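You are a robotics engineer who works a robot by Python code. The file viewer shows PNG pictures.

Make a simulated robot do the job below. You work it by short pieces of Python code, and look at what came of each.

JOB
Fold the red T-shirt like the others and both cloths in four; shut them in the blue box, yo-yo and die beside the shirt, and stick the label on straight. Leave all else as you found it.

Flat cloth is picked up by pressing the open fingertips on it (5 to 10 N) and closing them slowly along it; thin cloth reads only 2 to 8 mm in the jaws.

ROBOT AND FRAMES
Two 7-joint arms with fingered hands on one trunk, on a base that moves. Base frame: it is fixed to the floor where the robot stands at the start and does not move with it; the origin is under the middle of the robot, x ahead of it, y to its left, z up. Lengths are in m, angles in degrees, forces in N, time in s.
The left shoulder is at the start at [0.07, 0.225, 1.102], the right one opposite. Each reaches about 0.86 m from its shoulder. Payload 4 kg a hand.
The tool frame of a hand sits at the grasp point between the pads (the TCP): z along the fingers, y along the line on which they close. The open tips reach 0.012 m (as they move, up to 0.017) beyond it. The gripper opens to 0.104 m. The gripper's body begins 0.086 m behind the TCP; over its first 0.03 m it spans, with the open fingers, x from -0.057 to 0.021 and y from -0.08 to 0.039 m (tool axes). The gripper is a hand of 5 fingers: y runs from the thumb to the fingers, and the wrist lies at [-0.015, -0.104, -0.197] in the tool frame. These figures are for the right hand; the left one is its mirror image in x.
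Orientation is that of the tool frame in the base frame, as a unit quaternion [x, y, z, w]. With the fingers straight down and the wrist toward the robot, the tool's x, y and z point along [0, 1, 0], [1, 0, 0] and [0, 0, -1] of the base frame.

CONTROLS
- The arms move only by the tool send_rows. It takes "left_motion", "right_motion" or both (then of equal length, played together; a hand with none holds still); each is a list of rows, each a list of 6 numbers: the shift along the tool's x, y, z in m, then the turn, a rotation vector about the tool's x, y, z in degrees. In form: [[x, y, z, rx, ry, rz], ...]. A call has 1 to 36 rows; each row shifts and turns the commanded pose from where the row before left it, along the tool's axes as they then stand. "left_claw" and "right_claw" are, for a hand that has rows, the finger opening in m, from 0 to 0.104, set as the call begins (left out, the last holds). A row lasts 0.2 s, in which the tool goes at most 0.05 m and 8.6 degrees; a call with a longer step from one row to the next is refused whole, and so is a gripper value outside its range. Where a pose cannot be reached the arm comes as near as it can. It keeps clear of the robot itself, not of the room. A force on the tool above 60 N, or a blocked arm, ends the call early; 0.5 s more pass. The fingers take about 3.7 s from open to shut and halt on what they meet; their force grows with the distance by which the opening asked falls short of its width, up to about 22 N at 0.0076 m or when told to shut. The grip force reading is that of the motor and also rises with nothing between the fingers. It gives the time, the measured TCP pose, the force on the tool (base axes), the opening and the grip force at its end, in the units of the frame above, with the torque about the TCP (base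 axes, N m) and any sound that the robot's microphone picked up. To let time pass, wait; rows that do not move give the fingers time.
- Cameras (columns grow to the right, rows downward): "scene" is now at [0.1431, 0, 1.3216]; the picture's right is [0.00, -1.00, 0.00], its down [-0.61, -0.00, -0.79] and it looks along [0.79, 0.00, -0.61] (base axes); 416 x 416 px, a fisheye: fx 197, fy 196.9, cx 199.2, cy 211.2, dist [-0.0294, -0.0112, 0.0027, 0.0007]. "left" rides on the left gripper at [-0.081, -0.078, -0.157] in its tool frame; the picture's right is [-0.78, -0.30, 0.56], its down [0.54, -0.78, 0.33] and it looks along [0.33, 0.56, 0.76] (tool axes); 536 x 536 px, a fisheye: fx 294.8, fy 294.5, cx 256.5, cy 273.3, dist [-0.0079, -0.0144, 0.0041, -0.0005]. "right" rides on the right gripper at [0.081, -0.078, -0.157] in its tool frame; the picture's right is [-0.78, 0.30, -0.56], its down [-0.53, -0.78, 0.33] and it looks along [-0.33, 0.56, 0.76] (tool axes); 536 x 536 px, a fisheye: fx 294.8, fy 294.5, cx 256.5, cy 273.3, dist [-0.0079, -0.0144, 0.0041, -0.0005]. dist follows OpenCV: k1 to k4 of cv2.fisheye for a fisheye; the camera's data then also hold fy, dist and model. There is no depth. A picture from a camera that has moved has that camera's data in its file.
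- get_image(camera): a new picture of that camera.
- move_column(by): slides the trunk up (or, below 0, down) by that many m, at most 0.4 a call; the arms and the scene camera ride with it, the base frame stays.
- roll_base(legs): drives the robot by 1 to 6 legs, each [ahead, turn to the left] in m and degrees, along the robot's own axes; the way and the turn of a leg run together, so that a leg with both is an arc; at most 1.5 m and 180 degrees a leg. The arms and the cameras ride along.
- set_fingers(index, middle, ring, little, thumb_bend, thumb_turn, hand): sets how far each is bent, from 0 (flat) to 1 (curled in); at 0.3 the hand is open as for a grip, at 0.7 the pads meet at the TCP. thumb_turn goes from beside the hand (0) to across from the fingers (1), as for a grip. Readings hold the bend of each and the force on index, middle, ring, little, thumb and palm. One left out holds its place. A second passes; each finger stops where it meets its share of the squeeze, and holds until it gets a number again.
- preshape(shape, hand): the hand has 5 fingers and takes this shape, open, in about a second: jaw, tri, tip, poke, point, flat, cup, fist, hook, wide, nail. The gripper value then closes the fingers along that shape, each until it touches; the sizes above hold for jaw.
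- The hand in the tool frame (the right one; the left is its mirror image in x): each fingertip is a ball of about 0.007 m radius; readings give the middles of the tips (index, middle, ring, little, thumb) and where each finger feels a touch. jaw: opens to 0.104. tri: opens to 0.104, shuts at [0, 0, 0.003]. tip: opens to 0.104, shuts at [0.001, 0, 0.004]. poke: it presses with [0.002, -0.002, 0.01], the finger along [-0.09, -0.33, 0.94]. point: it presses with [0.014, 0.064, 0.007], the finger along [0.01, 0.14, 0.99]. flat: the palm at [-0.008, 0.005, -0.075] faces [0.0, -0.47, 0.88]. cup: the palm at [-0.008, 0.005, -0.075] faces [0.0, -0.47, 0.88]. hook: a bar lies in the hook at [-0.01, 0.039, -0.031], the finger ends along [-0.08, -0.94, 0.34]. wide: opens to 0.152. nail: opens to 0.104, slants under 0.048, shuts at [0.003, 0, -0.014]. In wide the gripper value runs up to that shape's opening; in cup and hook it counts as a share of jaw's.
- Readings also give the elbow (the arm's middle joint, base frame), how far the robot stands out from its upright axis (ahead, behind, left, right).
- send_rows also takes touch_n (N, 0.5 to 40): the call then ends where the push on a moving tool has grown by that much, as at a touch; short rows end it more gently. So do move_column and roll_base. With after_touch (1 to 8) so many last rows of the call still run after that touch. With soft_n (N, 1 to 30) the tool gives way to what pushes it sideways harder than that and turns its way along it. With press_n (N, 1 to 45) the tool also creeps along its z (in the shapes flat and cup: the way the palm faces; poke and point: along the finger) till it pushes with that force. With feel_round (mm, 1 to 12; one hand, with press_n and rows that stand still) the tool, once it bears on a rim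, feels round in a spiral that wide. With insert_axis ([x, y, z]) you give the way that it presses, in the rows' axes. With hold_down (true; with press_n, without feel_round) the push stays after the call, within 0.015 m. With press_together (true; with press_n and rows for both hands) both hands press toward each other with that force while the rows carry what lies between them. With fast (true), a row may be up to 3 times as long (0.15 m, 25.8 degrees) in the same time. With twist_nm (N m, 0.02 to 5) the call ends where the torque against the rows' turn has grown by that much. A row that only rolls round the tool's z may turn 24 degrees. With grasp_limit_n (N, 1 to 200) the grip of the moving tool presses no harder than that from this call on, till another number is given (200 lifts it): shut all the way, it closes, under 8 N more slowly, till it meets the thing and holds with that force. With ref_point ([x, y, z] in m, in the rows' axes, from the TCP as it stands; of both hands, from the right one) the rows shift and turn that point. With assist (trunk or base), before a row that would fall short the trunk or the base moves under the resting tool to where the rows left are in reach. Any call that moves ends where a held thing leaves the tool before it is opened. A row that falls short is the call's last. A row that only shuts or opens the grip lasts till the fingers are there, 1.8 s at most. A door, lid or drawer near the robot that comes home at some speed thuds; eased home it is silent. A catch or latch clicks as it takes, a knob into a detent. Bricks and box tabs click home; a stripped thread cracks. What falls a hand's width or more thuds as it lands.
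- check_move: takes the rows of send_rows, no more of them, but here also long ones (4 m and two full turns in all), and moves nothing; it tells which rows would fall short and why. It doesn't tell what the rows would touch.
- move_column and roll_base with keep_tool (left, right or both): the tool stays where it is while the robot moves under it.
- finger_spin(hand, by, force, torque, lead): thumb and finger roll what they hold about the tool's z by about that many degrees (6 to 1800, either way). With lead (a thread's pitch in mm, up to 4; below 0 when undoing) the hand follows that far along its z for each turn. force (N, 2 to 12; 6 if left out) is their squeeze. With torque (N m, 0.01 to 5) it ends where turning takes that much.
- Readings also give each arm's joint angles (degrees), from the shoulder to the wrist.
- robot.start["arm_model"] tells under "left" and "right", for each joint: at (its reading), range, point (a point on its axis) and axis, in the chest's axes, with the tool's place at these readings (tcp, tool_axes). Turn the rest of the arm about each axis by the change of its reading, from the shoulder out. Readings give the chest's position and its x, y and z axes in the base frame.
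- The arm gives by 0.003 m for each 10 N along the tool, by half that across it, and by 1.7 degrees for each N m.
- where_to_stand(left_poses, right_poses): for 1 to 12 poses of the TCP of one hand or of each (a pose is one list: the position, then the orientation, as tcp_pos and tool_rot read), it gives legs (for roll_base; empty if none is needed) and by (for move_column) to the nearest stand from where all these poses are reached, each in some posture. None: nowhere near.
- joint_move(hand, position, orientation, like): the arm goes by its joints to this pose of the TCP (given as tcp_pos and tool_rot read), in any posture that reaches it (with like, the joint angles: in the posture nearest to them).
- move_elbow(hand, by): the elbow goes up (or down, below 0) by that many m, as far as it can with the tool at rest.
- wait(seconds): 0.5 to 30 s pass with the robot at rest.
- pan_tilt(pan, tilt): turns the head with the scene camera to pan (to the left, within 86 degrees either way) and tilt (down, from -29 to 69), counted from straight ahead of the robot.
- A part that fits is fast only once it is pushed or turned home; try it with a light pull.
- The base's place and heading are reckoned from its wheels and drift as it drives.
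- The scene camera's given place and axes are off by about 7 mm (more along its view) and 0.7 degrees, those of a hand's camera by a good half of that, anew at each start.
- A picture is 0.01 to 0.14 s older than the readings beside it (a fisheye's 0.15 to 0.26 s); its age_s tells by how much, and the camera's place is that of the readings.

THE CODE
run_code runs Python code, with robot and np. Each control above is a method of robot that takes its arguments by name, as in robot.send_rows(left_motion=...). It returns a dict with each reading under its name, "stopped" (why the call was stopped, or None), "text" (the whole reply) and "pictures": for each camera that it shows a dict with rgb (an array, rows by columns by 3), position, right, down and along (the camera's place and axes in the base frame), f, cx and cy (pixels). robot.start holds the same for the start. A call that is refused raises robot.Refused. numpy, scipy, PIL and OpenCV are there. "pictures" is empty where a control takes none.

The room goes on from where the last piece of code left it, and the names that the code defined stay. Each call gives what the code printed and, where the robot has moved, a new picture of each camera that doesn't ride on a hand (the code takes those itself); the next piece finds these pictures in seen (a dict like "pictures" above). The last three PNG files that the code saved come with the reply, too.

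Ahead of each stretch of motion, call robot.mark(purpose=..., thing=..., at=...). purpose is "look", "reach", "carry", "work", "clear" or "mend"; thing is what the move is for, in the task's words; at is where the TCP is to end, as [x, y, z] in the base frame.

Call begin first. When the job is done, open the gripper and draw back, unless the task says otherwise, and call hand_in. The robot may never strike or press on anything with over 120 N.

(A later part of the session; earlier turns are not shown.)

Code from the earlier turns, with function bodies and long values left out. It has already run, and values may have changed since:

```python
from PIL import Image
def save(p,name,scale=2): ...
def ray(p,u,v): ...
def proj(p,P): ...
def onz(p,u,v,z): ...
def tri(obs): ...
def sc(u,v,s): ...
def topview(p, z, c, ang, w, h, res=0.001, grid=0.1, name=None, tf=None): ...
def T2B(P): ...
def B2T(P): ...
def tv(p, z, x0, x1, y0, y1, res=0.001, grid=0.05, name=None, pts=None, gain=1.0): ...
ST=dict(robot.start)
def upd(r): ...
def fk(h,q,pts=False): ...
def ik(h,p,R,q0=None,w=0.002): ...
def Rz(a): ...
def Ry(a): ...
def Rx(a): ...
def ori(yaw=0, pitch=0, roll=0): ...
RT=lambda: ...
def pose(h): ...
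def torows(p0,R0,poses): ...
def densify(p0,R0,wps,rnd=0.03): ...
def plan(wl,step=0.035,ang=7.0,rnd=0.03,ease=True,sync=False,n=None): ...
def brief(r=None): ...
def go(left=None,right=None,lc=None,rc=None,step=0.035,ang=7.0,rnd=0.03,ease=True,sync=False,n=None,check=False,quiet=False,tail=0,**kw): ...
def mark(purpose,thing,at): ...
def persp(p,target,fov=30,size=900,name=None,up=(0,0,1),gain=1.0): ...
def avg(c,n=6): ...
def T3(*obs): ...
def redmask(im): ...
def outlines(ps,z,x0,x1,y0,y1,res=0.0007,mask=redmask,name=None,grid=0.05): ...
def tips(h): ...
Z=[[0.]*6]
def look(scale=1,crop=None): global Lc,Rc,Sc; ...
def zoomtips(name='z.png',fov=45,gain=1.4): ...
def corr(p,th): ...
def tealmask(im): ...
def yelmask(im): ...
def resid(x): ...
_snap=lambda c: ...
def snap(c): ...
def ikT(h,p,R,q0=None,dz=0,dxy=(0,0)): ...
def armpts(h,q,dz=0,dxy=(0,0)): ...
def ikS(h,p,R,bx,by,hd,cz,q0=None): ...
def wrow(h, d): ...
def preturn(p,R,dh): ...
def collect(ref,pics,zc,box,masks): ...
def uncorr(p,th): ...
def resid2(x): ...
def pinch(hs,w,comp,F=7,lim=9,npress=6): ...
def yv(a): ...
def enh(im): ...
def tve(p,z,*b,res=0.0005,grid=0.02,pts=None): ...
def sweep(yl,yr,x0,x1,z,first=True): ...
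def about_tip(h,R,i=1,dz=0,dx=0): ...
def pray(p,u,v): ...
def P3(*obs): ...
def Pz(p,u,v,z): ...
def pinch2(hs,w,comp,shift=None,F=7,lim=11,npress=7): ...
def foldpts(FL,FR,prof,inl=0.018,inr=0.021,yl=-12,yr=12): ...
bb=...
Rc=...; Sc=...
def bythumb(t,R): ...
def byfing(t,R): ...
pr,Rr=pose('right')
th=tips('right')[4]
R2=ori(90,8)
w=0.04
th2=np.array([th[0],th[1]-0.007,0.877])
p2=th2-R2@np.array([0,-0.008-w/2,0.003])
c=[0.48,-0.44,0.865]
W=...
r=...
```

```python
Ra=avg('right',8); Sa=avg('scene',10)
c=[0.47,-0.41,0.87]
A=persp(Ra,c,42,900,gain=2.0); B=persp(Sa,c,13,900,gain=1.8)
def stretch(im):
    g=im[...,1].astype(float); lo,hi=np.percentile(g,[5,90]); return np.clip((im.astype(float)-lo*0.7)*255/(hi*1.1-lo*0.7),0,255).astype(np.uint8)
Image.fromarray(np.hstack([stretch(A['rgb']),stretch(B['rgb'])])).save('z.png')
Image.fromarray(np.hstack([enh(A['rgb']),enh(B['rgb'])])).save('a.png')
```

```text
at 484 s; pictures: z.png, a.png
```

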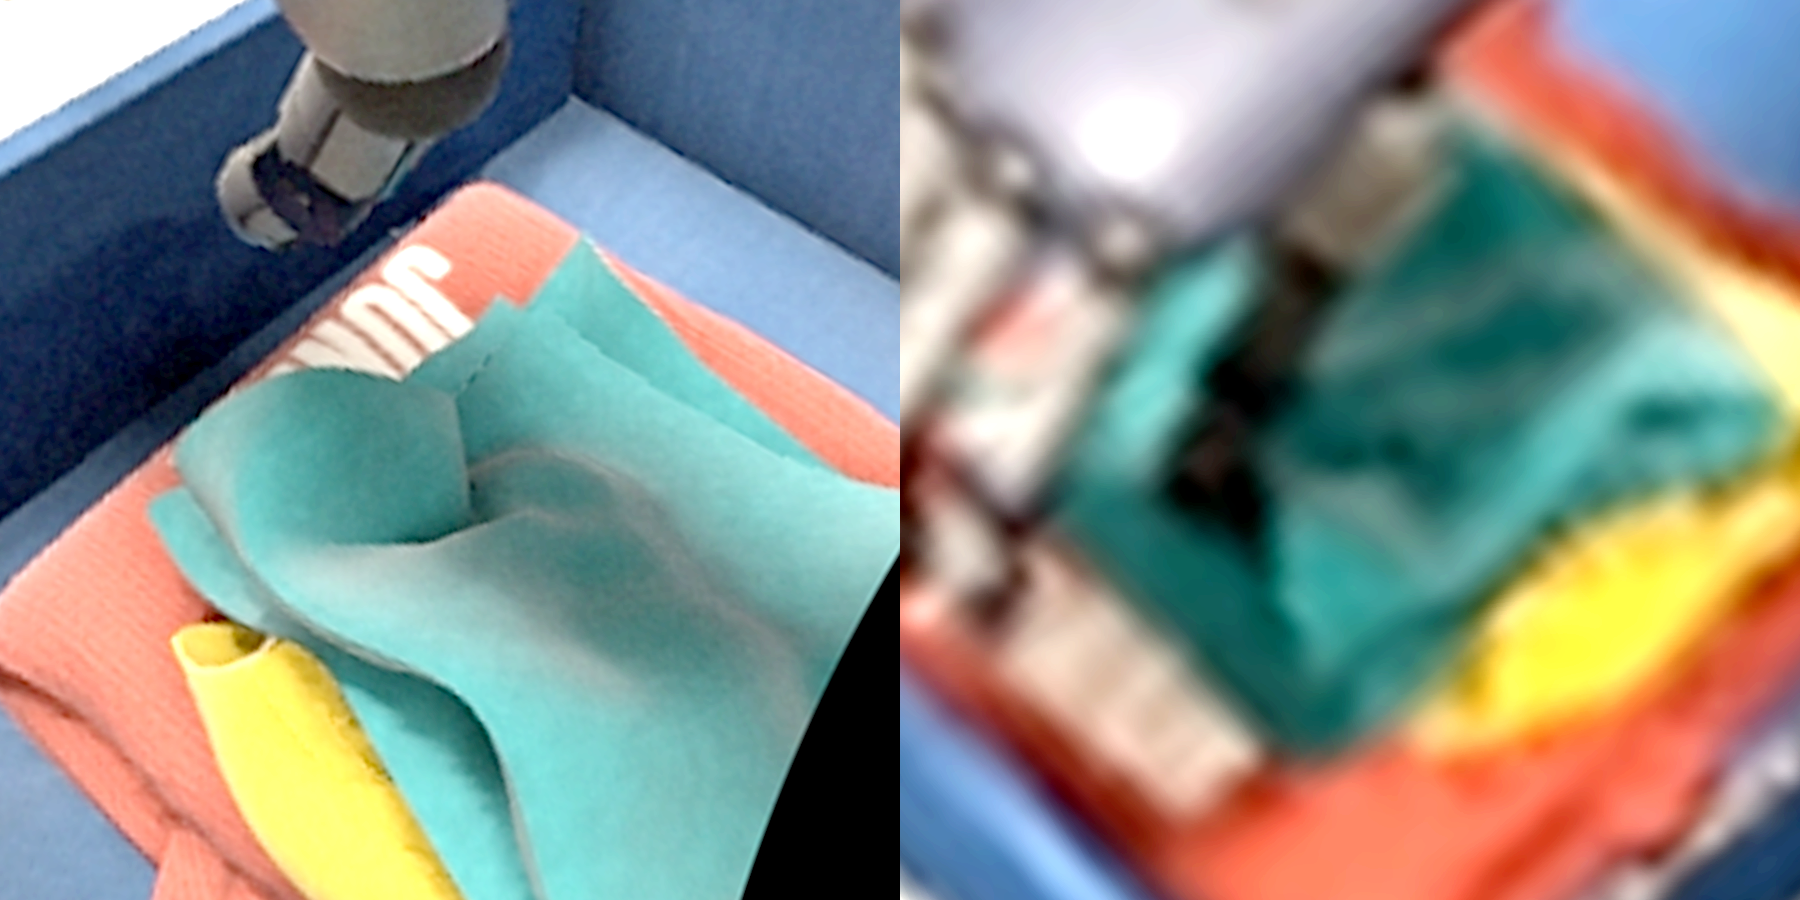

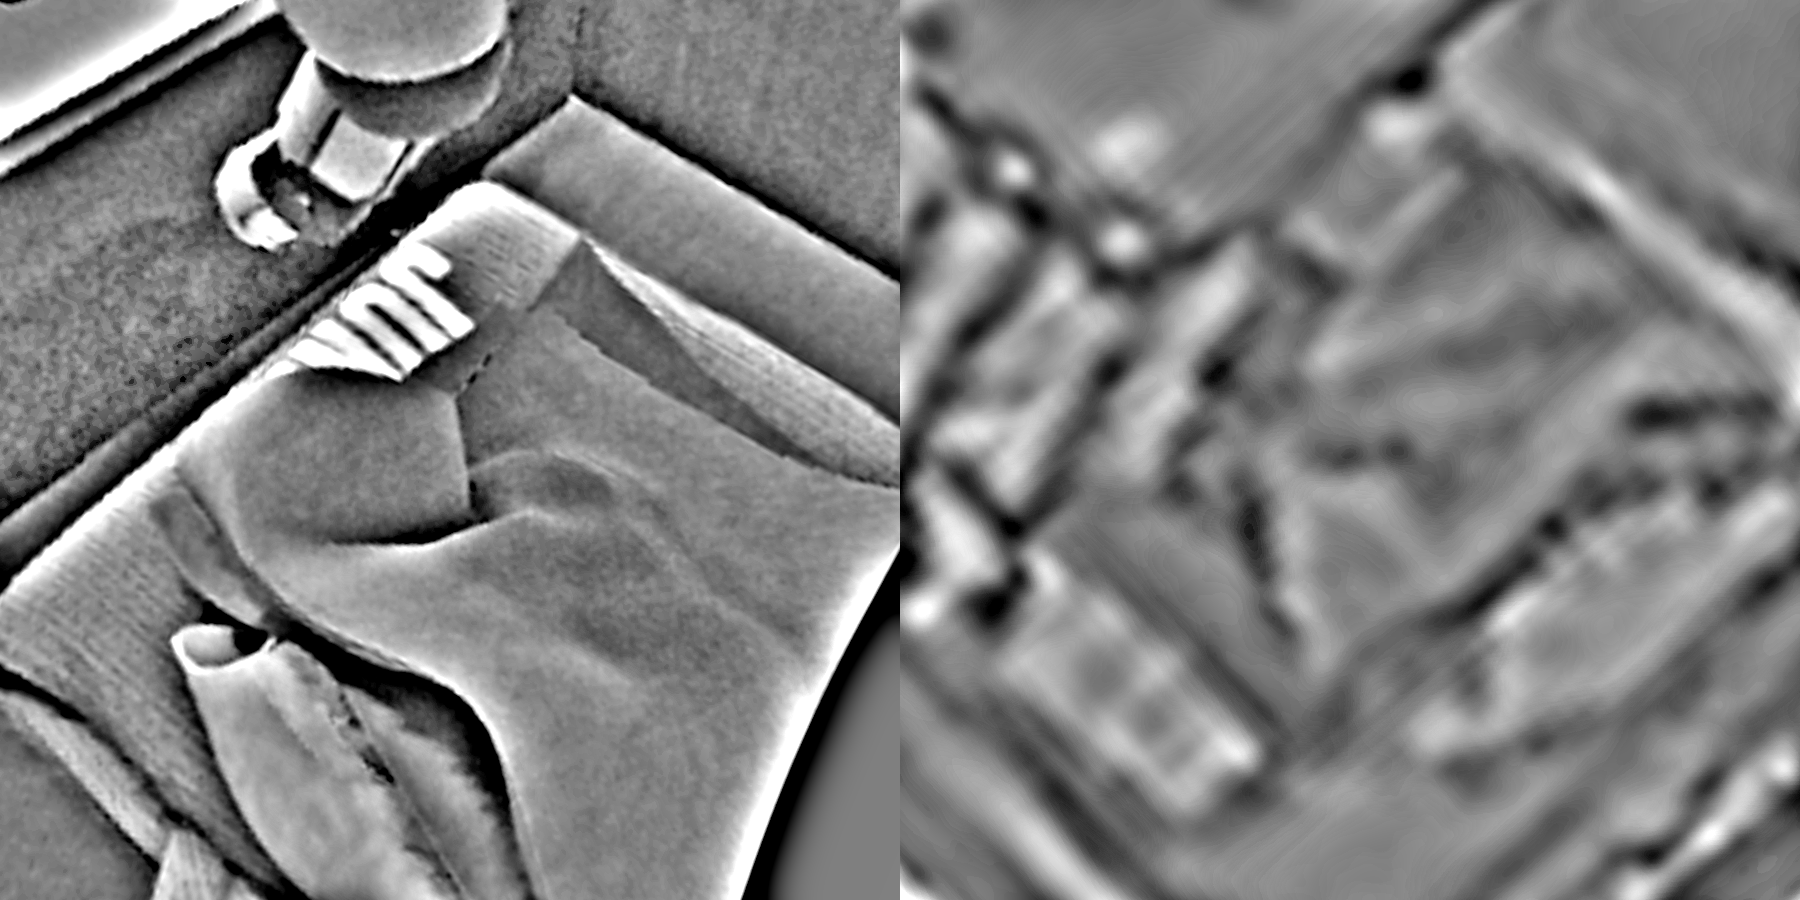

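```python
print(P3((A,455,400),(B,370,470)),P3((A,175,460),(B,420,690)))
R4=ori(90,-8); ff=np.array(ST['right_fingertips'][1])
W=[byfing([0.476,-0.39,0.925],ori(90,8)),byfing([0.474,-0.46,0.90],R4),byfing([0.474,-0.464,0.864],R4),byfing([0.474,-0.45,0.859],R4),byfing([0.472,-0.388,0.854],R4),byfing([0.472,-0.378,0.885],R4),byfing([0.472,-0.36,0.94],ori(85,-3))]
print([np.round(w[0],3) for w in W])
r=go(right=W,check=True)
if 'every row' in r['text']:
    mark('work','teal cloth: smooth it',W[-3][0])
    r=go(right=W,step=0.012,ang=5,rnd=0.008)
    Ra=avg('right',4); Sa=avg('scene',5)
    Image.fromarray(np.hstack([tv(p,0.855,*bb,0.0005,gain=1.7,grid=0.02) for p in (Sa,Ra)])).save('a.png')
    c=[0.475,-0.44,0.86]
    A=persp(Ra,c,50,800,gain=2.0); B=persp(Sa,c,20,800,gain=1.8)
    Image.fromarray(np.hstack([stretch(A['rgb']),stretch(B['rgb'])])).save('z.png')
```

```text
(array([ 0.4818, -0.3996,  0.8623]), [0.0009, 0.0009]) (array([ 0.4395, -0.3728,  0.8634]), [0.0001, 0.0001])
[array([ 0.465, -0.418,  0.925]), array([ 0.463, -0.487,  0.907]), array([ 0.463, -0.491,  0.871]), array([ 0.463, -0.477,  0.866]), array([ 0.461, -0.415,  0.861]), array([ 0.461, -0.405,  0.892]), array([ 0.459, -0.386,  0.945])]
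13 rows: every row is in reach
right fingertips at the last pose, as now bent (base frame): [[0.577, 0.058, 0.94], [0.59, 0.069, 0.94], [0.603, 0.08, 0.944], [0.613, 0.091, 0.956], [0.616, 0.019, 0.944]]
 > right joints allow a turn about the tool's z of: [130.0, -170.0]
l [0.6505 0.0896 0.8848] z [-0.07  0.05 -1.  ] y [ 0.81 -0.58 -0.09] F [ 0.7 -1.  -0.2] w 0.0336 gf 0.1 ff [0.0, 0.1, 0.0, 0.0, 0.1, 0.0] q [ 58  38 -77  74  72 -44  -7]
r [ 0.4589 -0.3858  0.9447] z [-0.   -0.06 -1.  ] y [ 0.08  0.99 -0.06] F [-0.6  0.8 -0.4] w 0.0394 gf 0.1 ff [0.1, 0.0, 0.1, 0.1, 0.0, 0.1] q [ 30  75 -53 116  95 -53 -52]
t 491.0 chest [ 0.0566 -0.152   1.3096] hd 5.4
at 491 s; pictures: scene, a.png, z.png
```

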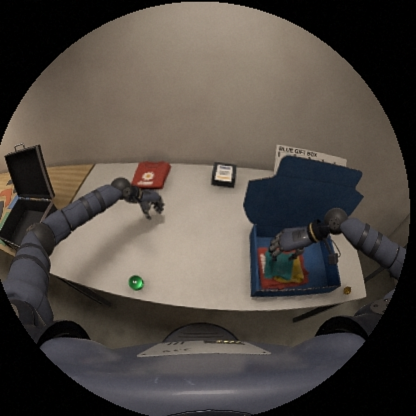

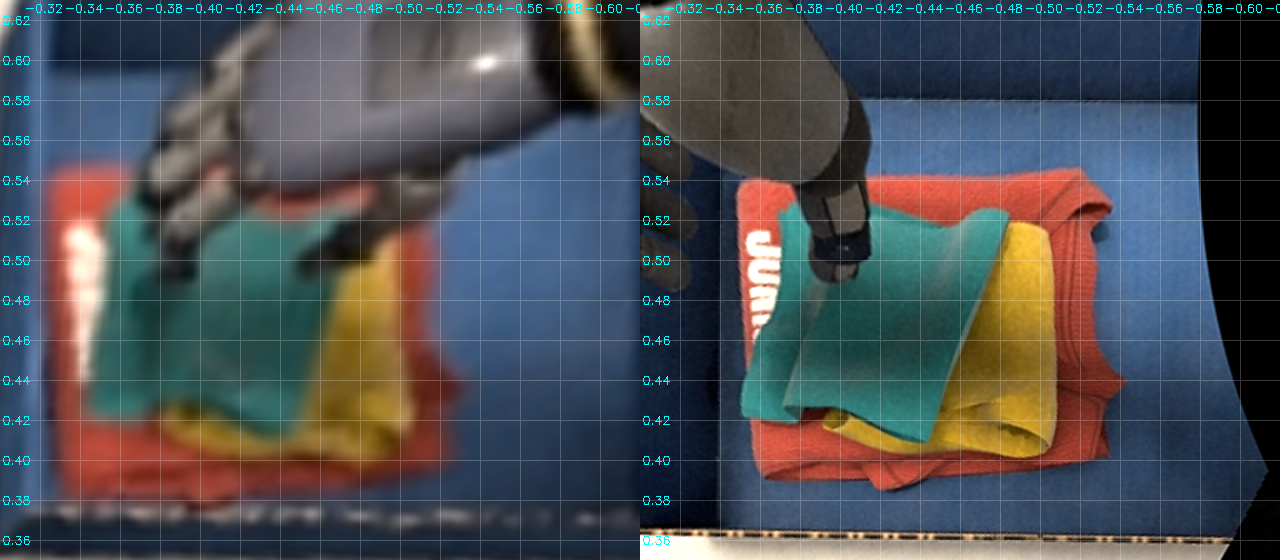

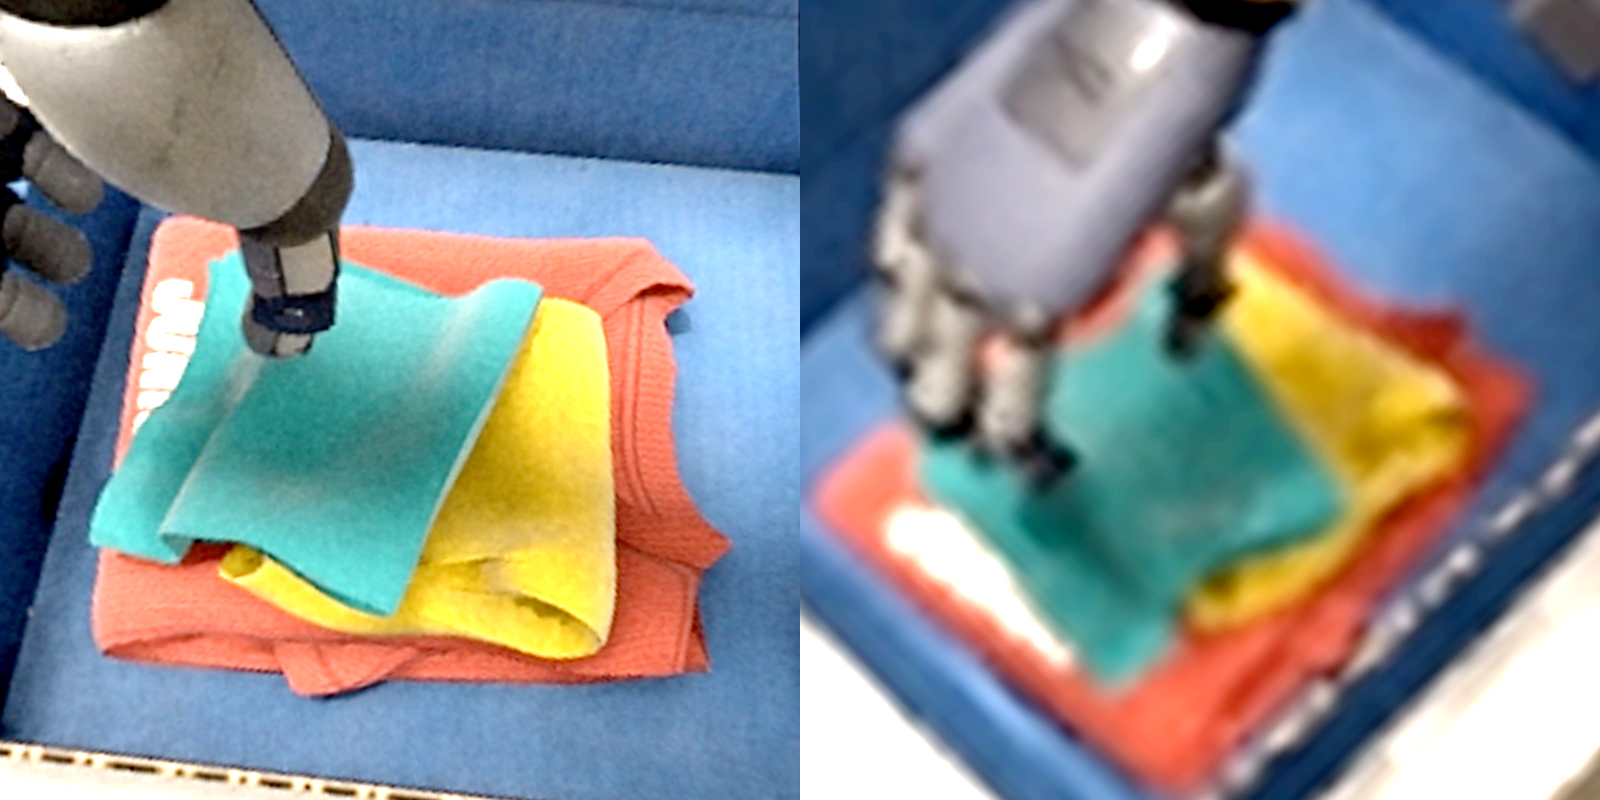

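```python
look()
print(pose('left'), pose('right'))
print(Sc['position'], Sc['along'])
import inspect
```

```text
(array([0.6505, 0.0896, 0.8848]), array([[ 0.578 ,  0.813 , -0.0707],
       [ 0.816 , -0.576 ,  0.0476],
       [-0.002 , -0.0852, -0.9964]])) (array([ 0.4589, -0.3858,  0.9447]), array([[-0.9964,  0.0844, -0.0041],
       [ 0.0845,  0.9948, -0.0574],
       [-0.0007, -0.0575, -0.9983]]))
[0.2301 0.0329 1.5007] [ 0.4089  0.4715 -0.7813]
at 491 s; pictures: h.png
```

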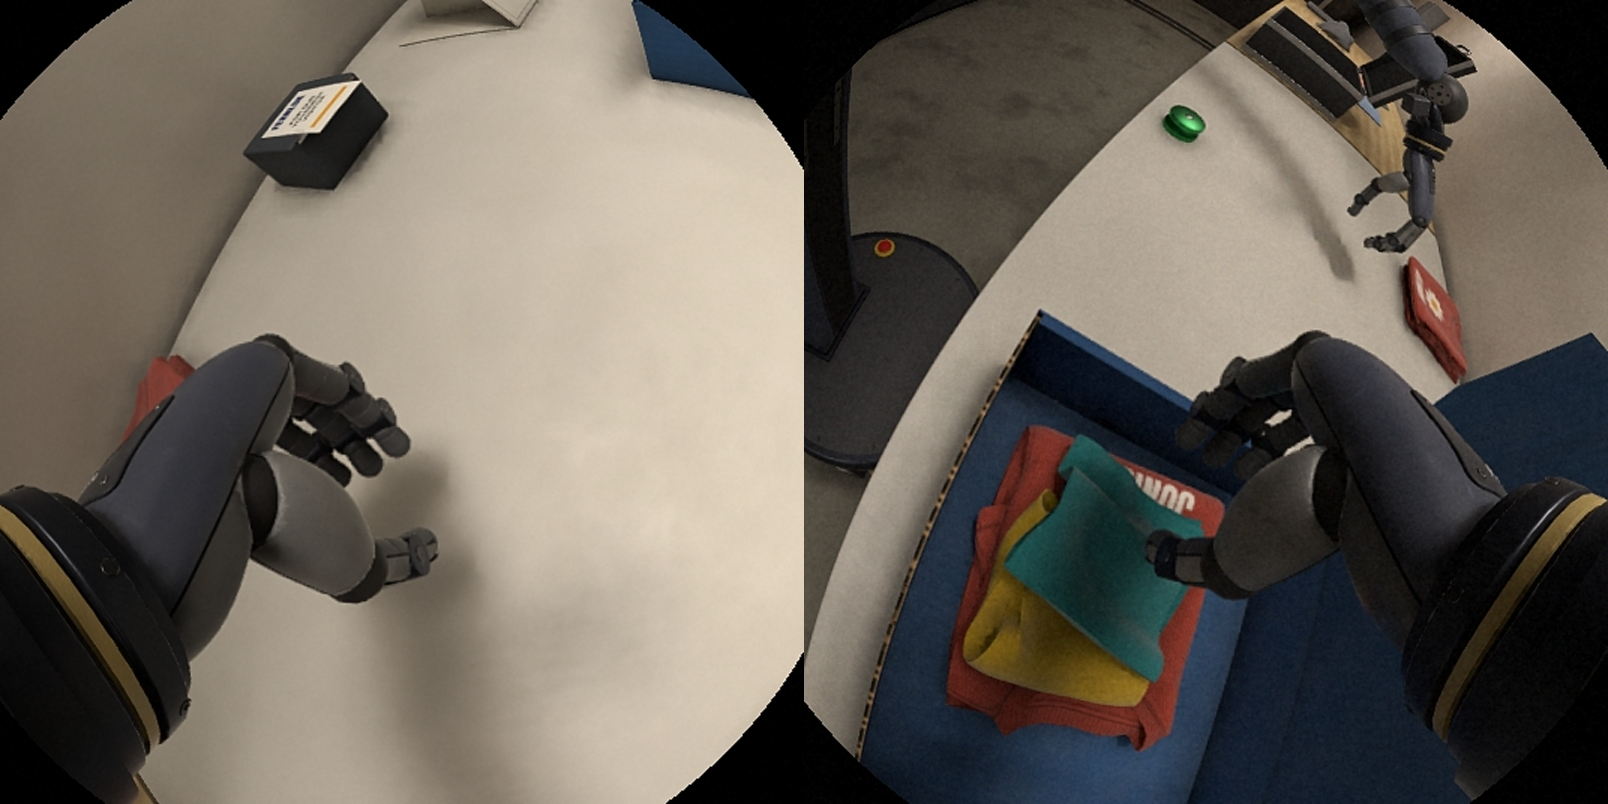

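```python
from PIL import Image
Ra=avg('right',6); Sa=avg('scene',6); La=avg('left',6)
Image.fromarray(np.clip(Sa['rgb'],0,255).astype(np.uint8)).resize((1248,1248),Image.BICUBIC).save('s.png')
a=persp(Ra,(0.47,-0.43,0.85),45,1000,'a.png',gain=1.8)
b=persp(Sa,(0.47,-0.47,0.85),45,1000,'b.png',gain=1.6)
```

```text
at 491 s; pictures: s.png, a.png, b.png
```

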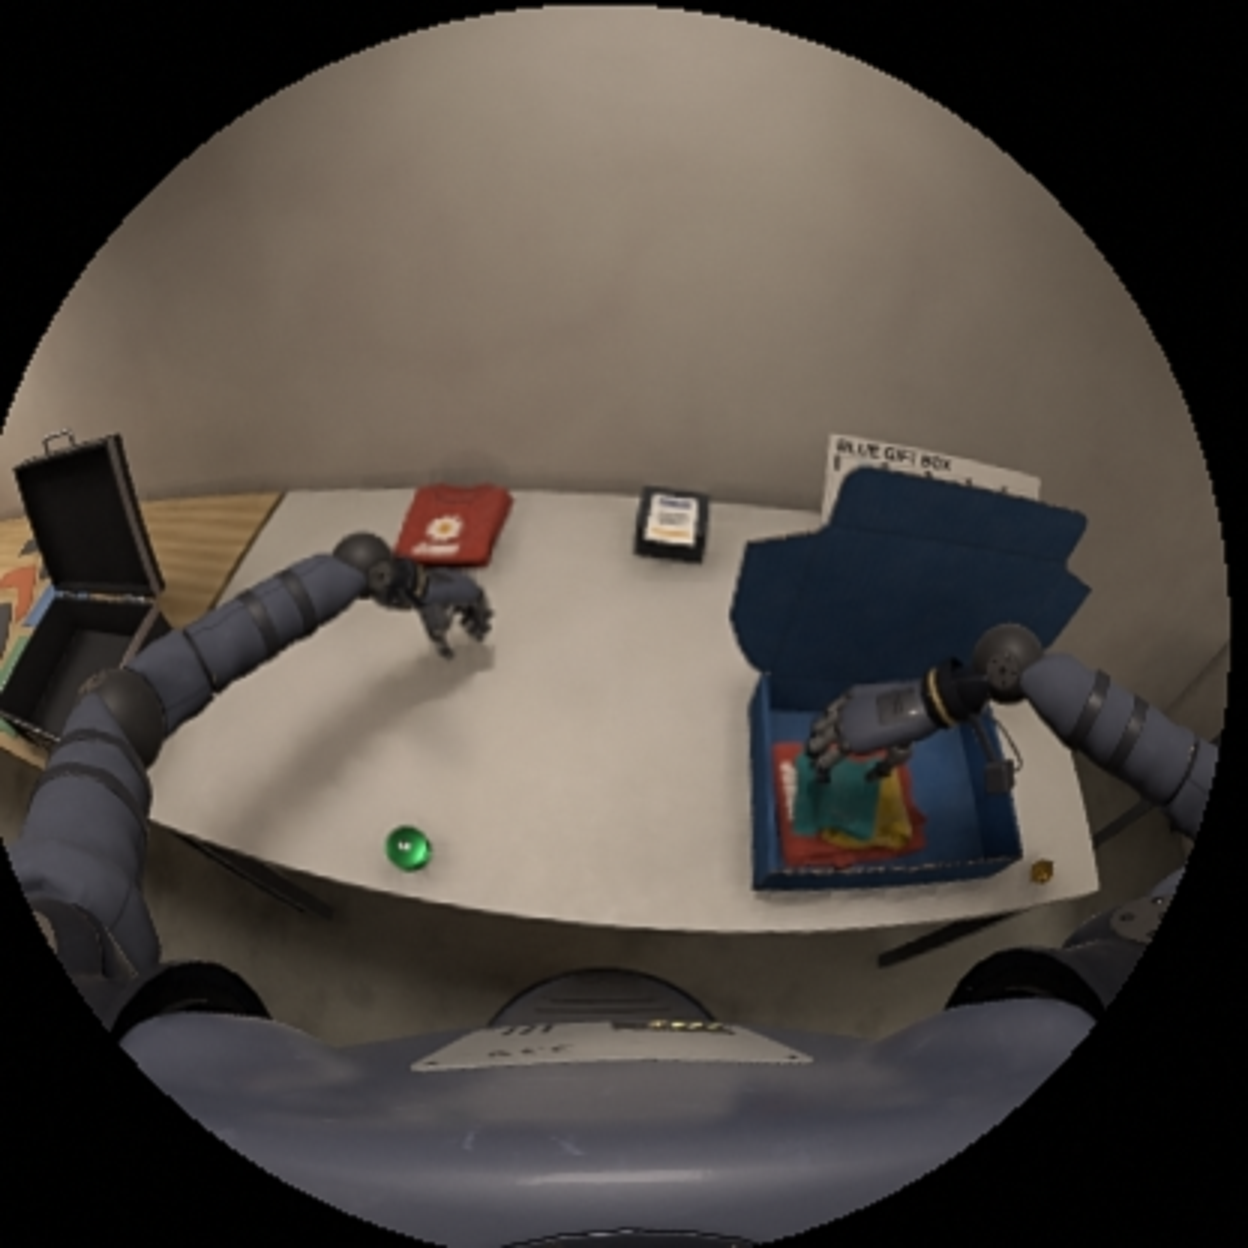

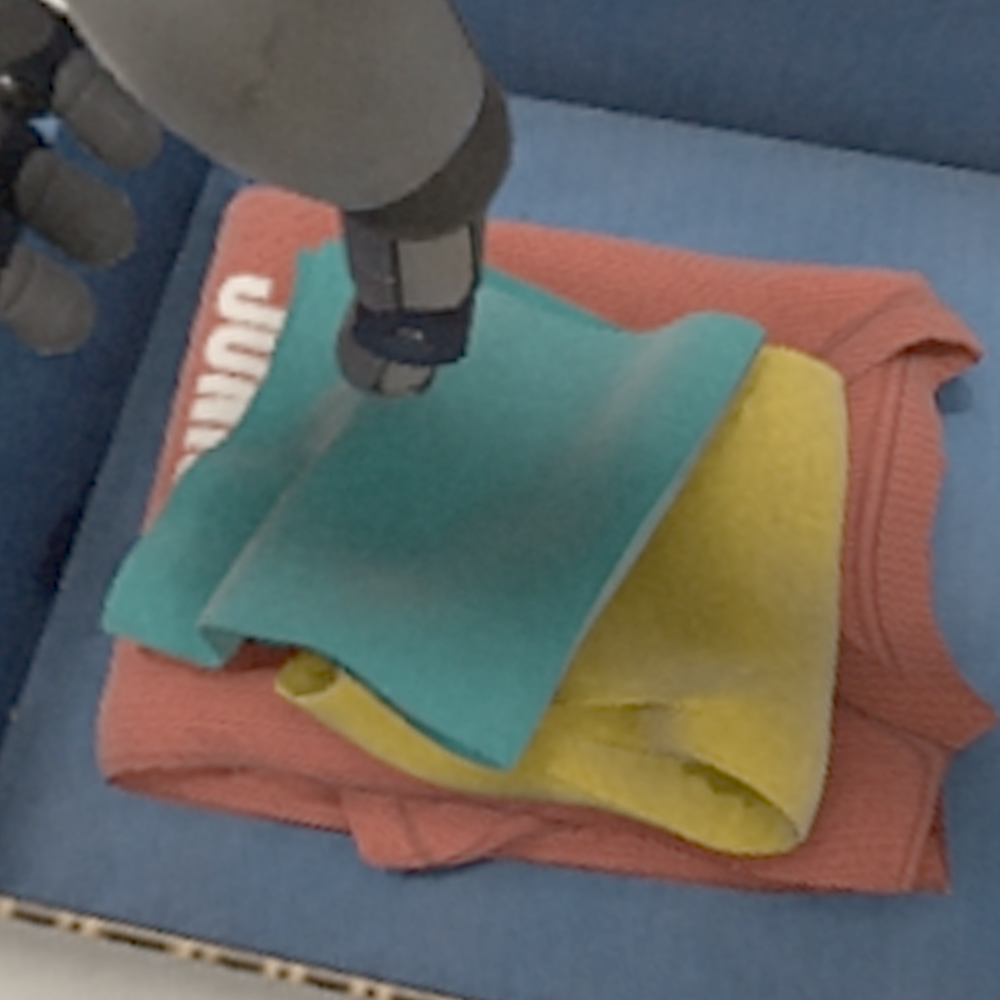

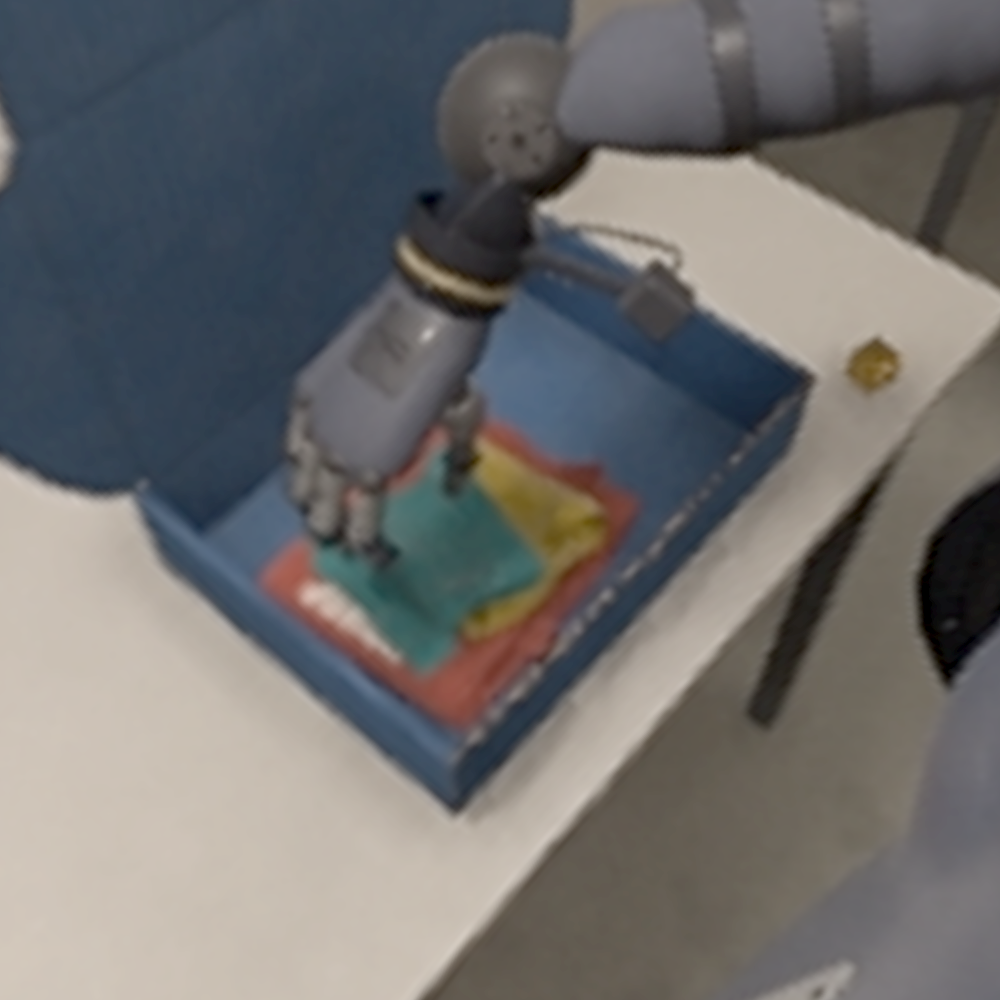

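```python
y1=persp(Ra,(0.382,0.118,0.82),14,600,None,gain=1.3)
y2=persp(Sa,(0.382,0.118,0.82),12,600,None,gain=1.3)
d2=persp(Sa,(0.355,-0.745,0.812),12,600,None,gain=1.3)
Image.fromarray(np.hstack([np.clip(x['rgb'],0,255).astype(np.uint8) for x in (y1,y2,d2)])).save('a.png')
t=tv(Sa,0.812,0.28,0.70,-0.92,-0.25,0.0007,name='b.png',gain=1.3)
```

```text
at 491 s; pictures: a.png, b.png
```

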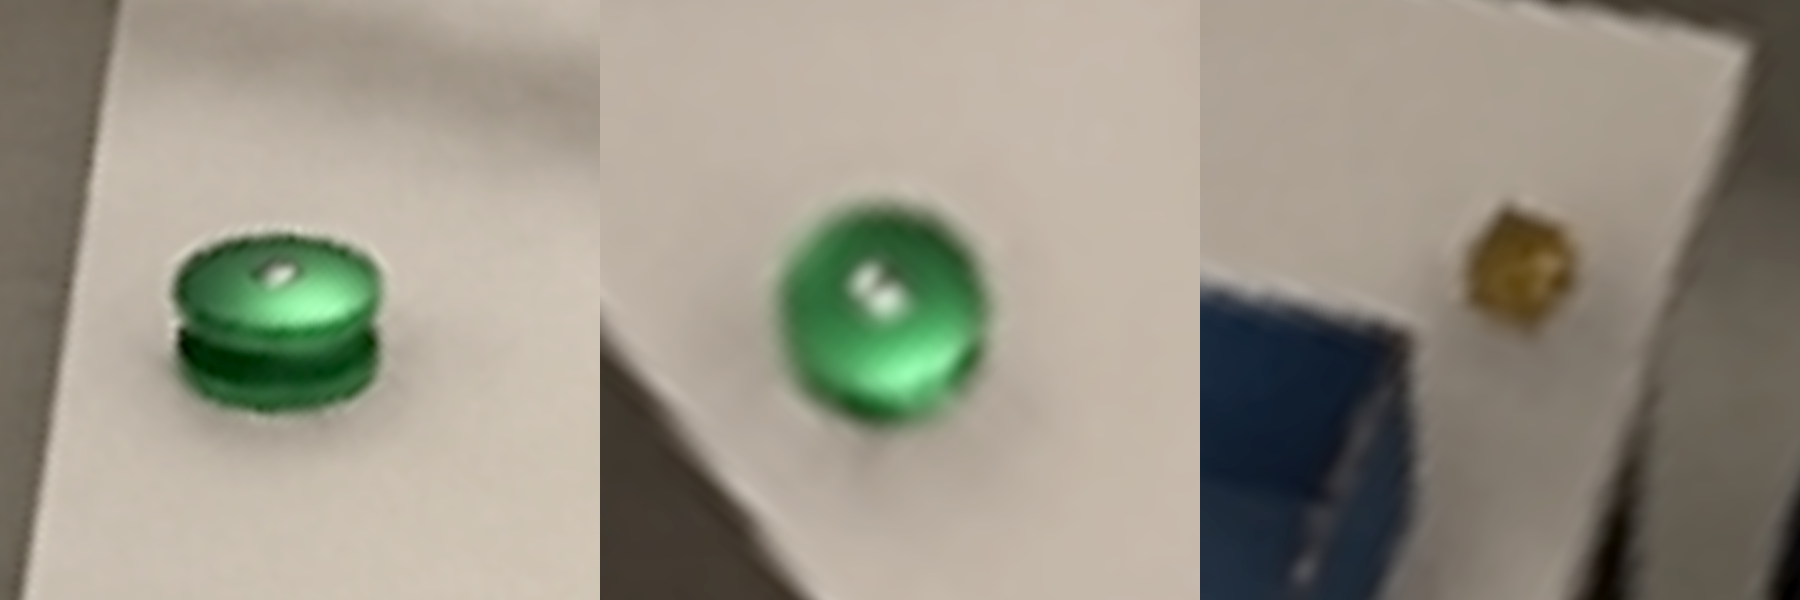

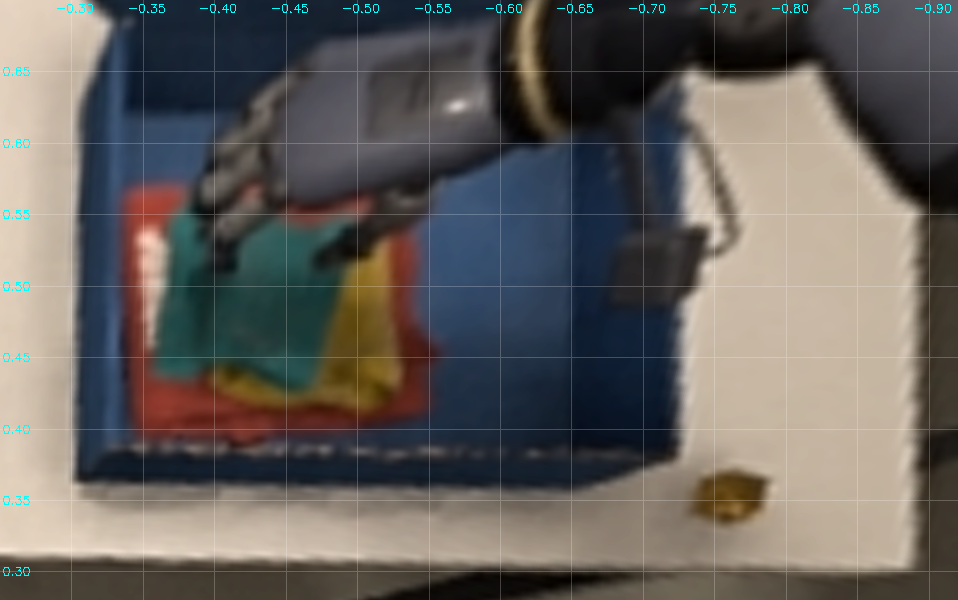

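```python
print(P3((y1,277,270),(y2,280,288)))
for z in (0.83,0.835,0.84): print(z,Pz(y1,277,270,z),Pz(y2,280,288,z))
print('center',Pz(y1,278,322,0.818),Pz(y2,284,315,0.818))
print('die',Pz(d2,322,268,0.816))
for yaw in (0,30,60,90):
    print(yaw,'yoyo'); print(ikT('right',(0.385,0.118,0.822),ori(yaw,0)))
for yaw in (-30,0,30,60,90):
    print(yaw,'die'); print(ikT('right',(0.352,-0.753,0.82),ori(yaw,0)))
for yaw in (-30,0,30,60,90):
    print(yaw,'box'); print(ikT('right',(0.52,-0.60,0.825),ori(yaw,0)))
print(ST['right'].keys() if 'right' in ST else ST.keys())
```

```text
(array([0.3769, 0.1208, 0.8277]), [0.0008, 0.0008])
0.83 [0.376  0.1155 0.83  ] [0.3771 0.1202 0.83  ]
0.835 [0.3759 0.1054 0.835 ] [0.3757 0.1183 0.835 ]
0.84 [0.3757 0.0952 0.84  ] [0.3743 0.1163 0.84  ]
center [0.3761 0.1096 0.818 ] [0.3766 0.1178 0.818 ]
die [ 0.3508 -0.7571  0.816 ]
0 yoyo
(array([ 31, -21, -90,  65,  -6, -88,  95]), np.float64(0.0057), np.float64(1.8))
30 yoyo
(array([ 29, -14, -85,  74,  -6, -73,  65]), np.float64(0.0), np.float64(0.0))
60 yoyo
(array([ 34,  -8, -84,  77,  13, -57,  34]), np.float64(0.0), np.float64(0.0))
90 yoyo
(array([ 40,  -7, -84,  71,  44, -48,  -9]), np.float64(0.0), np.float64(0.0))
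-30 die
(array([ 20,  95, -95,  94, -39, -26, 161]), np.float64(0.0), np.float64(0.0))
0 die
(array([ -4,  94, -75,  83,  77,  27,  21]), np.float64(0.0), np.float64(0.0))
30 die
(array([-25,  37,  50,  69,  80, -76, -84]), np.float64(0.0), np.float64(0.0))
60 die
(array([ -24,   52,   29,   55,   97,  -82, -111]), np.float64(0.0), np.float64(0.0))
90 die
(array([  -9,   64,   -3,   43,  107,  -89, -137]), np.float64(0.0), np.float64(0.0))
-30 box
(array([  0,  72, -39, 100,  16, -48,  89]), np.float64(0.0), np.float64(0.0))
0 box
(array([  7,  79, -51,  95,  25, -19,  63]), np.float64(0.0), np.float64(0.0))
30 box
(array([-13,  44,  13,  84,  73, -55, -49]), np.float64(0.0), np.float64(0.0))
60 box
(array([  0,  54,  -3,  69,  94, -66, -83]), np.float64(0.0), np.float64(0.0))
90 box
(array([  21,   57,  -30,   54,  104,  -80, -111]), np.float64(0.0), np.float64(0.0))
dict_keys(['stopped', 'text', 'time_s', 'left_tcp_pos', 'left_tool_rot', 'left_contact_force', 'left_moment', 'left_grip_width', 'left_grip_force', 'left_shape', 'left_bend', 'left_finger forces', 'left_fingertips', 'left_joint angles', 'left_elbow', 'right_tcp_pos', 'right_tool_rot', 'right_contact_force', 'right_moment', 'right_grip_width', 'right_grip_force', 'right_shape', 'right_bend', 'right_finger forces', 'right_fingertips', 'right_joint angles', 'right_elbow', 'trunk travel left (down, up)', 'robot x, y, heading', 'stands out', 'chest position', 'chest axes', 'head pan, tilt', 'pictures', 'arm_model', "left joints allow a turn about the tool's z of", "right joints allow a turn about the tool's z of", 'left_mean force', 'right_mean force', 'left_touch', 'right_touch', 'stopped in row 4 (left hand)'])
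at 491 s; pictures: none, as the robot has not moved
```

```python
print(ST['right_joint angles'])
mark('reach','yo-yo',(0.376,0.118,0.818))
Ry_=ori(45,0)
path=[((0.41,-0.15,0.945),ori(65,-1)),((0.376,0.118,0.915),Ry_),((0.376,0.118,0.875),Ry_)]
r=go(right=path,check=True); print(r['text'][:300])
if 'every row' in r['text']:
    r=robot.preshape(shape='tri',hand='right'); upd(r)
    r=go(right=path,rc=0.085,step=0.045)
    look()
    print(tips('right'))
```

```text
[30.0, 74.7, -53.2, 116.0, 94.7, -53.0, -52.5]
18 rows: every row is in reach
right fingertips at the last pose, as now bent (base frame): [[0.184, 0.375, 0.873], [0.201, 0.375, 0.873], [0.218, 0.375, 0.877], [0.233, 0.376, 0.889], [0.188, 0.32, 0.874]]
every row is in reach
right fingertips at the last pose, as now bent (base frame): [[0.184, 0.375, 0.873], [0.201, 0.375, 0.873], [0.218, 0.375, 0.877], [0.233, 0.376, 0.889], [0.188, 0.32, 0.874]]
 > right joints allow a turn about the tool's z of: [0.0, -90.0]
l [0.6505 0.0894 0.8848] z [-0.07  0.05 -1.  ] y [ 0.81 -0.58 -0.09] F [ 0.1 -0.3  0.2] w 0.0336 gf 0.0 ff [0.0, 0.1, 0.0, 0.1, 0.0, 0.1] q [ 58  38 -77  74  72 -44  -7]
r [0.3783 0.1189 0.8767] z [ 0.    0.01 -1.  ] y [0.71 0.7  0.01] F [-0.2 -0.2  0.9] w 0.0864 gf 0.1 ff [0.1, 0.0, 0.0, 0.0, 0.0, 0.0] q [ 39 -10 -88  86   8 -73  56]
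t 495.4 chest [ 0.0565 -0.1522  1.3096] hd 5.4
[[0.4068 0.159  0.8721]
 [0.4198 0.1467 0.8724]
 [0.3902 0.096  0.9327]
 [0.3974 0.0875 0.9382]
 [0.3425 0.0836 0.8731]]
at 495 s; pictures: scene, h.png
```

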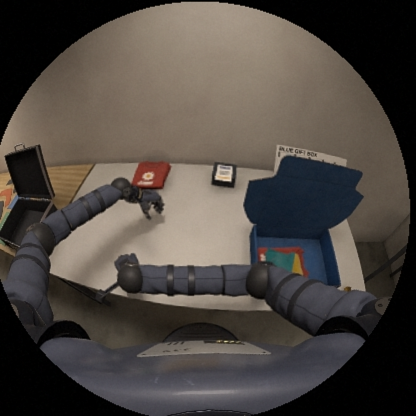

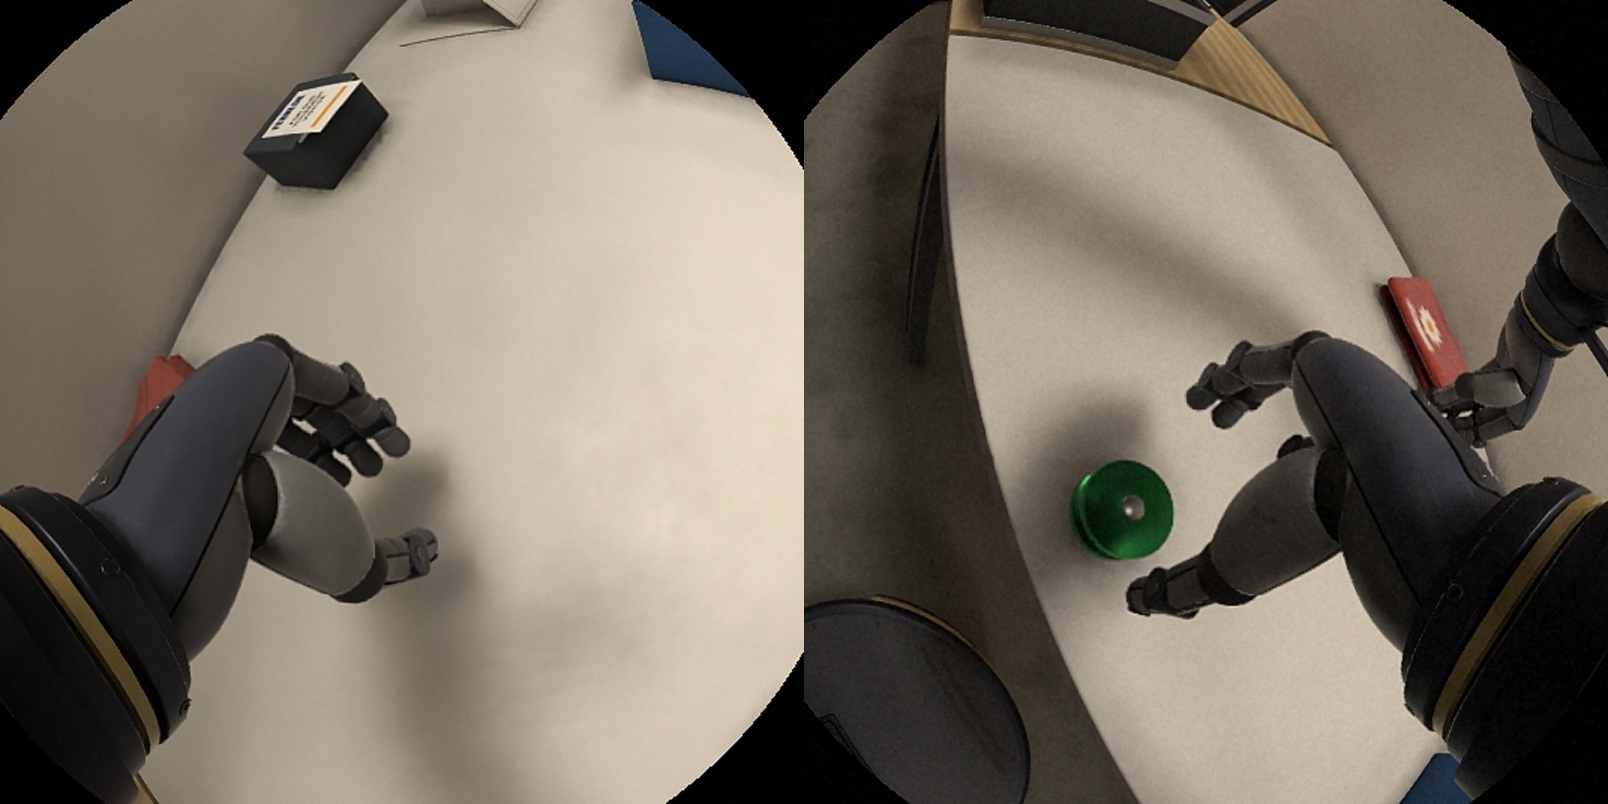

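```python
y3=persp(Rc,(0.376,0.118,0.82),26,700,'a.png',gain=1.3)
print(T3((Rc,1132-804,508,1.5)) if False else '')
im=y3['rgb'].astype(float)
g=(im[...,1]>im[...,0]*1.4)
import cv2
cnts,_=cv2.findContours(g.astype(np.uint8),cv2.RETR_EXTERNAL,cv2.CHAIN_APPROX_NONE)
c=max(cnts,key=cv2.contourArea); e=cv2.fitEllipse(c); print(e)
print(Pz(y3,e[0][0],e[0][1],0.817), P3((y3,e[0][0],e[0][1]),(y1,278,322)))
```

```text
((343.1799011230469, 373.226806640625), (336.80230712890625, 352.465576171875), 7.769557952880859)
[0.3734 0.1192 0.817 ] (array([0.3759, 0.1192, 0.8128]), [0.0004, 0.0004])
at 495 s; pictures: a.png
```

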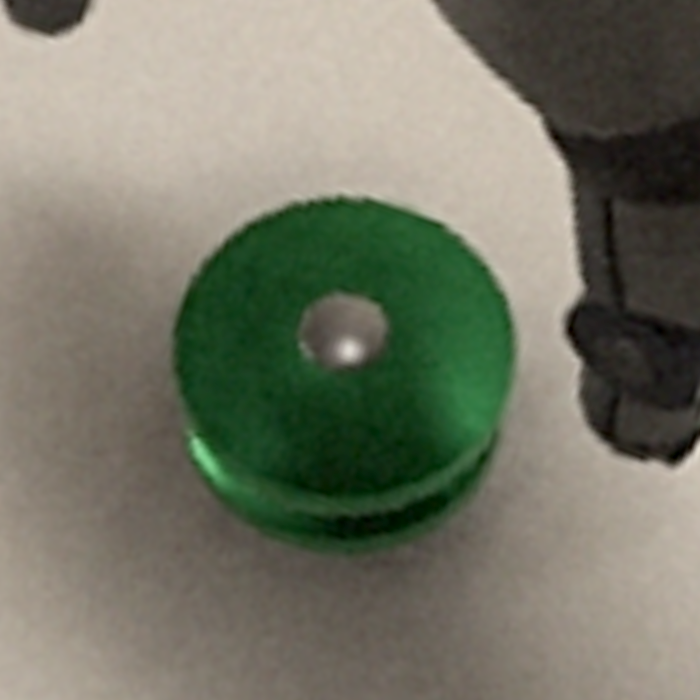

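```python
pg=np.array([0.3745,0.1195,0.818])
r=go(right=[(pg,Ry_)],rc=0.075,step=0.02)
r=robot.send_rows(right_motion=Z*1,right_claw=0.0,grasp_limit_n=10); upd(r); brief(r)
print(tips('right'))
```

```text
> right joints allow a turn about the tool's z of: [0.0, -80.0]
l [0.6505 0.0897 0.8848] z [-0.07  0.05 -1.  ] y [ 0.81 -0.58 -0.09] F [ 0.3 -0.3  0.2] w 0.0336 gf 0.0 ff [0.0, 0.1, 0.0, 0.1, 0.1, 0.0] q [ 58  38 -77  74  72 -44  -7]
r [0.3739 0.1194 0.8182] z [-0.01 -0.   -1.  ] y [ 0.71  0.71 -0.01] F [-0.4 -0.4  0.4] w 0.0757 gf 0.2 ff [0.1, 0.0, 0.0, 0.0, 0.0, 0.0] q [ 35 -10 -90  77   5 -65  56]
t 496.9 chest [ 0.0565 -0.1519  1.3096] hd 5.4
 > left_mean force: [0.32, -0.16, 0.27]
 > right_mean force: [0.06, -0.59, 0.28]
 > right_touch: [[0.0083, 0.0246, 0.0045], [-0.0081, 0.0248, 0.0043], -, -, [-0.0011, -0.0286, 0.0035]]
 > right joints allow a turn about the tool's z of: [0.0, -80.0]
l [0.6504 0.0898 0.8847] z [-0.07  0.05 -1.  ] y [ 0.81 -0.58 -0.09] F [ 0.  -0.3  0.3] w 0.0336 gf 0.0 ff [0.0, 0.0, 0.0, 0.1, 0.0, 0.0] q [ 58  38 -77  74  72 -44  -7]
r [0.3739 0.1194 0.8178] z [-0.01 -0.01 -1.  ] y [ 0.71  0.71 -0.01] F [-0.4 -0.6  0.3] w 0.0484 gf 9.9 ff [5.0, 5.0, 0.0, 0.0, 9.8, 0.0] q [ 35 -10 -90  77   5 -65  56]
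t 498.8 chest [ 0.0566 -0.1517  1.3096] hd 5.4
[[0.3876 0.1465 0.814 ]
 [0.4013 0.1344 0.8139]
 [0.3863 0.0981 0.8795]
 [0.3947 0.0903 0.8848]
 [0.3503 0.095  0.8148]]
at 499 s; pictures: scene
```

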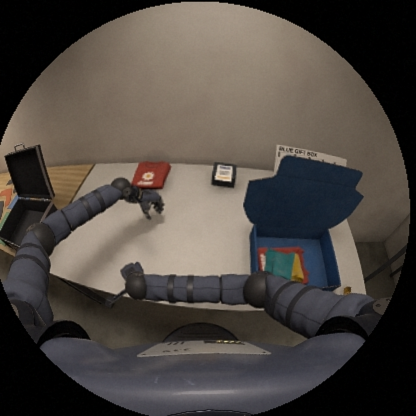

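```python
mark('carry','yo-yo',(0.53,-0.595,0.822))
Rb=ori(22,0)
path=[((0.376,0.118,0.90),Ry_),((0.42,-0.2,0.945),ori(38,0)),((0.50,-0.50,0.945),ori(26,0)),((0.528,-0.592,0.925),Rb),((0.528,-0.592,0.885),Rb)]
r=go(right=path,check=True,step=0.04); print(r['text'][:200])
if 'every row' in r['text']:
    r=go(right=path,step=0.04)
    print(B2T(ST['right_elbow']))
    look()
    t=tv(Rc,0.804,0.35,0.65,-0.70,-0.45,0.0004,grid=0.02,name='b.png',gain=1.8)
```

```text
23 rows: every row is in reach
right fingertips at the last pose, as now bent (base frame): [[0.795, -0.029, 0.879], [0.812, -0.036, 0.879], [0.81, -0.076, 0.944], [0.821, -0.081, 0.95], [0.777, -0.09, 0.88]]
every row is in reach
right fingertips at the last pose, as now bent (base frame): [[0.795, -0.029, 0.879], [0.812, -0.036, 0.879], [0.81, -0.076, 0.944], [0.821, -0.081, 0.95], [0.777, -0.09, 0.88]]
 > right_touch: [[0.0076, 0.0243, 0.0036], [-0.0083, 0.0256, 0.0039], -, -, [-0.0011, -0.0292, 0.0032]]
 > right joints allow a turn about the tool's z of: [0.0, 0.0]
l [0.6503 0.0897 0.8849] z [-0.07  0.05 -1.  ] y [ 0.81 -0.58 -0.09] F [0.4 0.  1.4] w 0.0336 gf 0.0 ff [0.0, 0.0, 0.0, 0.1, 0.0, 0.0] q [ 58  38 -77  74  72 -44  -7]
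r [ 0.5279 -0.5923  0.8827] z [-0.  0. -1.] y [ 0.93  0.38 -0.  ] F [-0.2 -0.6 -0.4] w 0.0481 gf 10.2 ff [4.8, 5.4, 0.0, 0.1, 9.9, 0.0] q [ 32  87 -73  95  97 -14 -19]
t 503.9 chest [ 0.0563 -0.152   1.3092] hd 5.4
[ 0.2045 -0.6937  1.28  ]
at 504 s; pictures: scene, h.png, b.png
```

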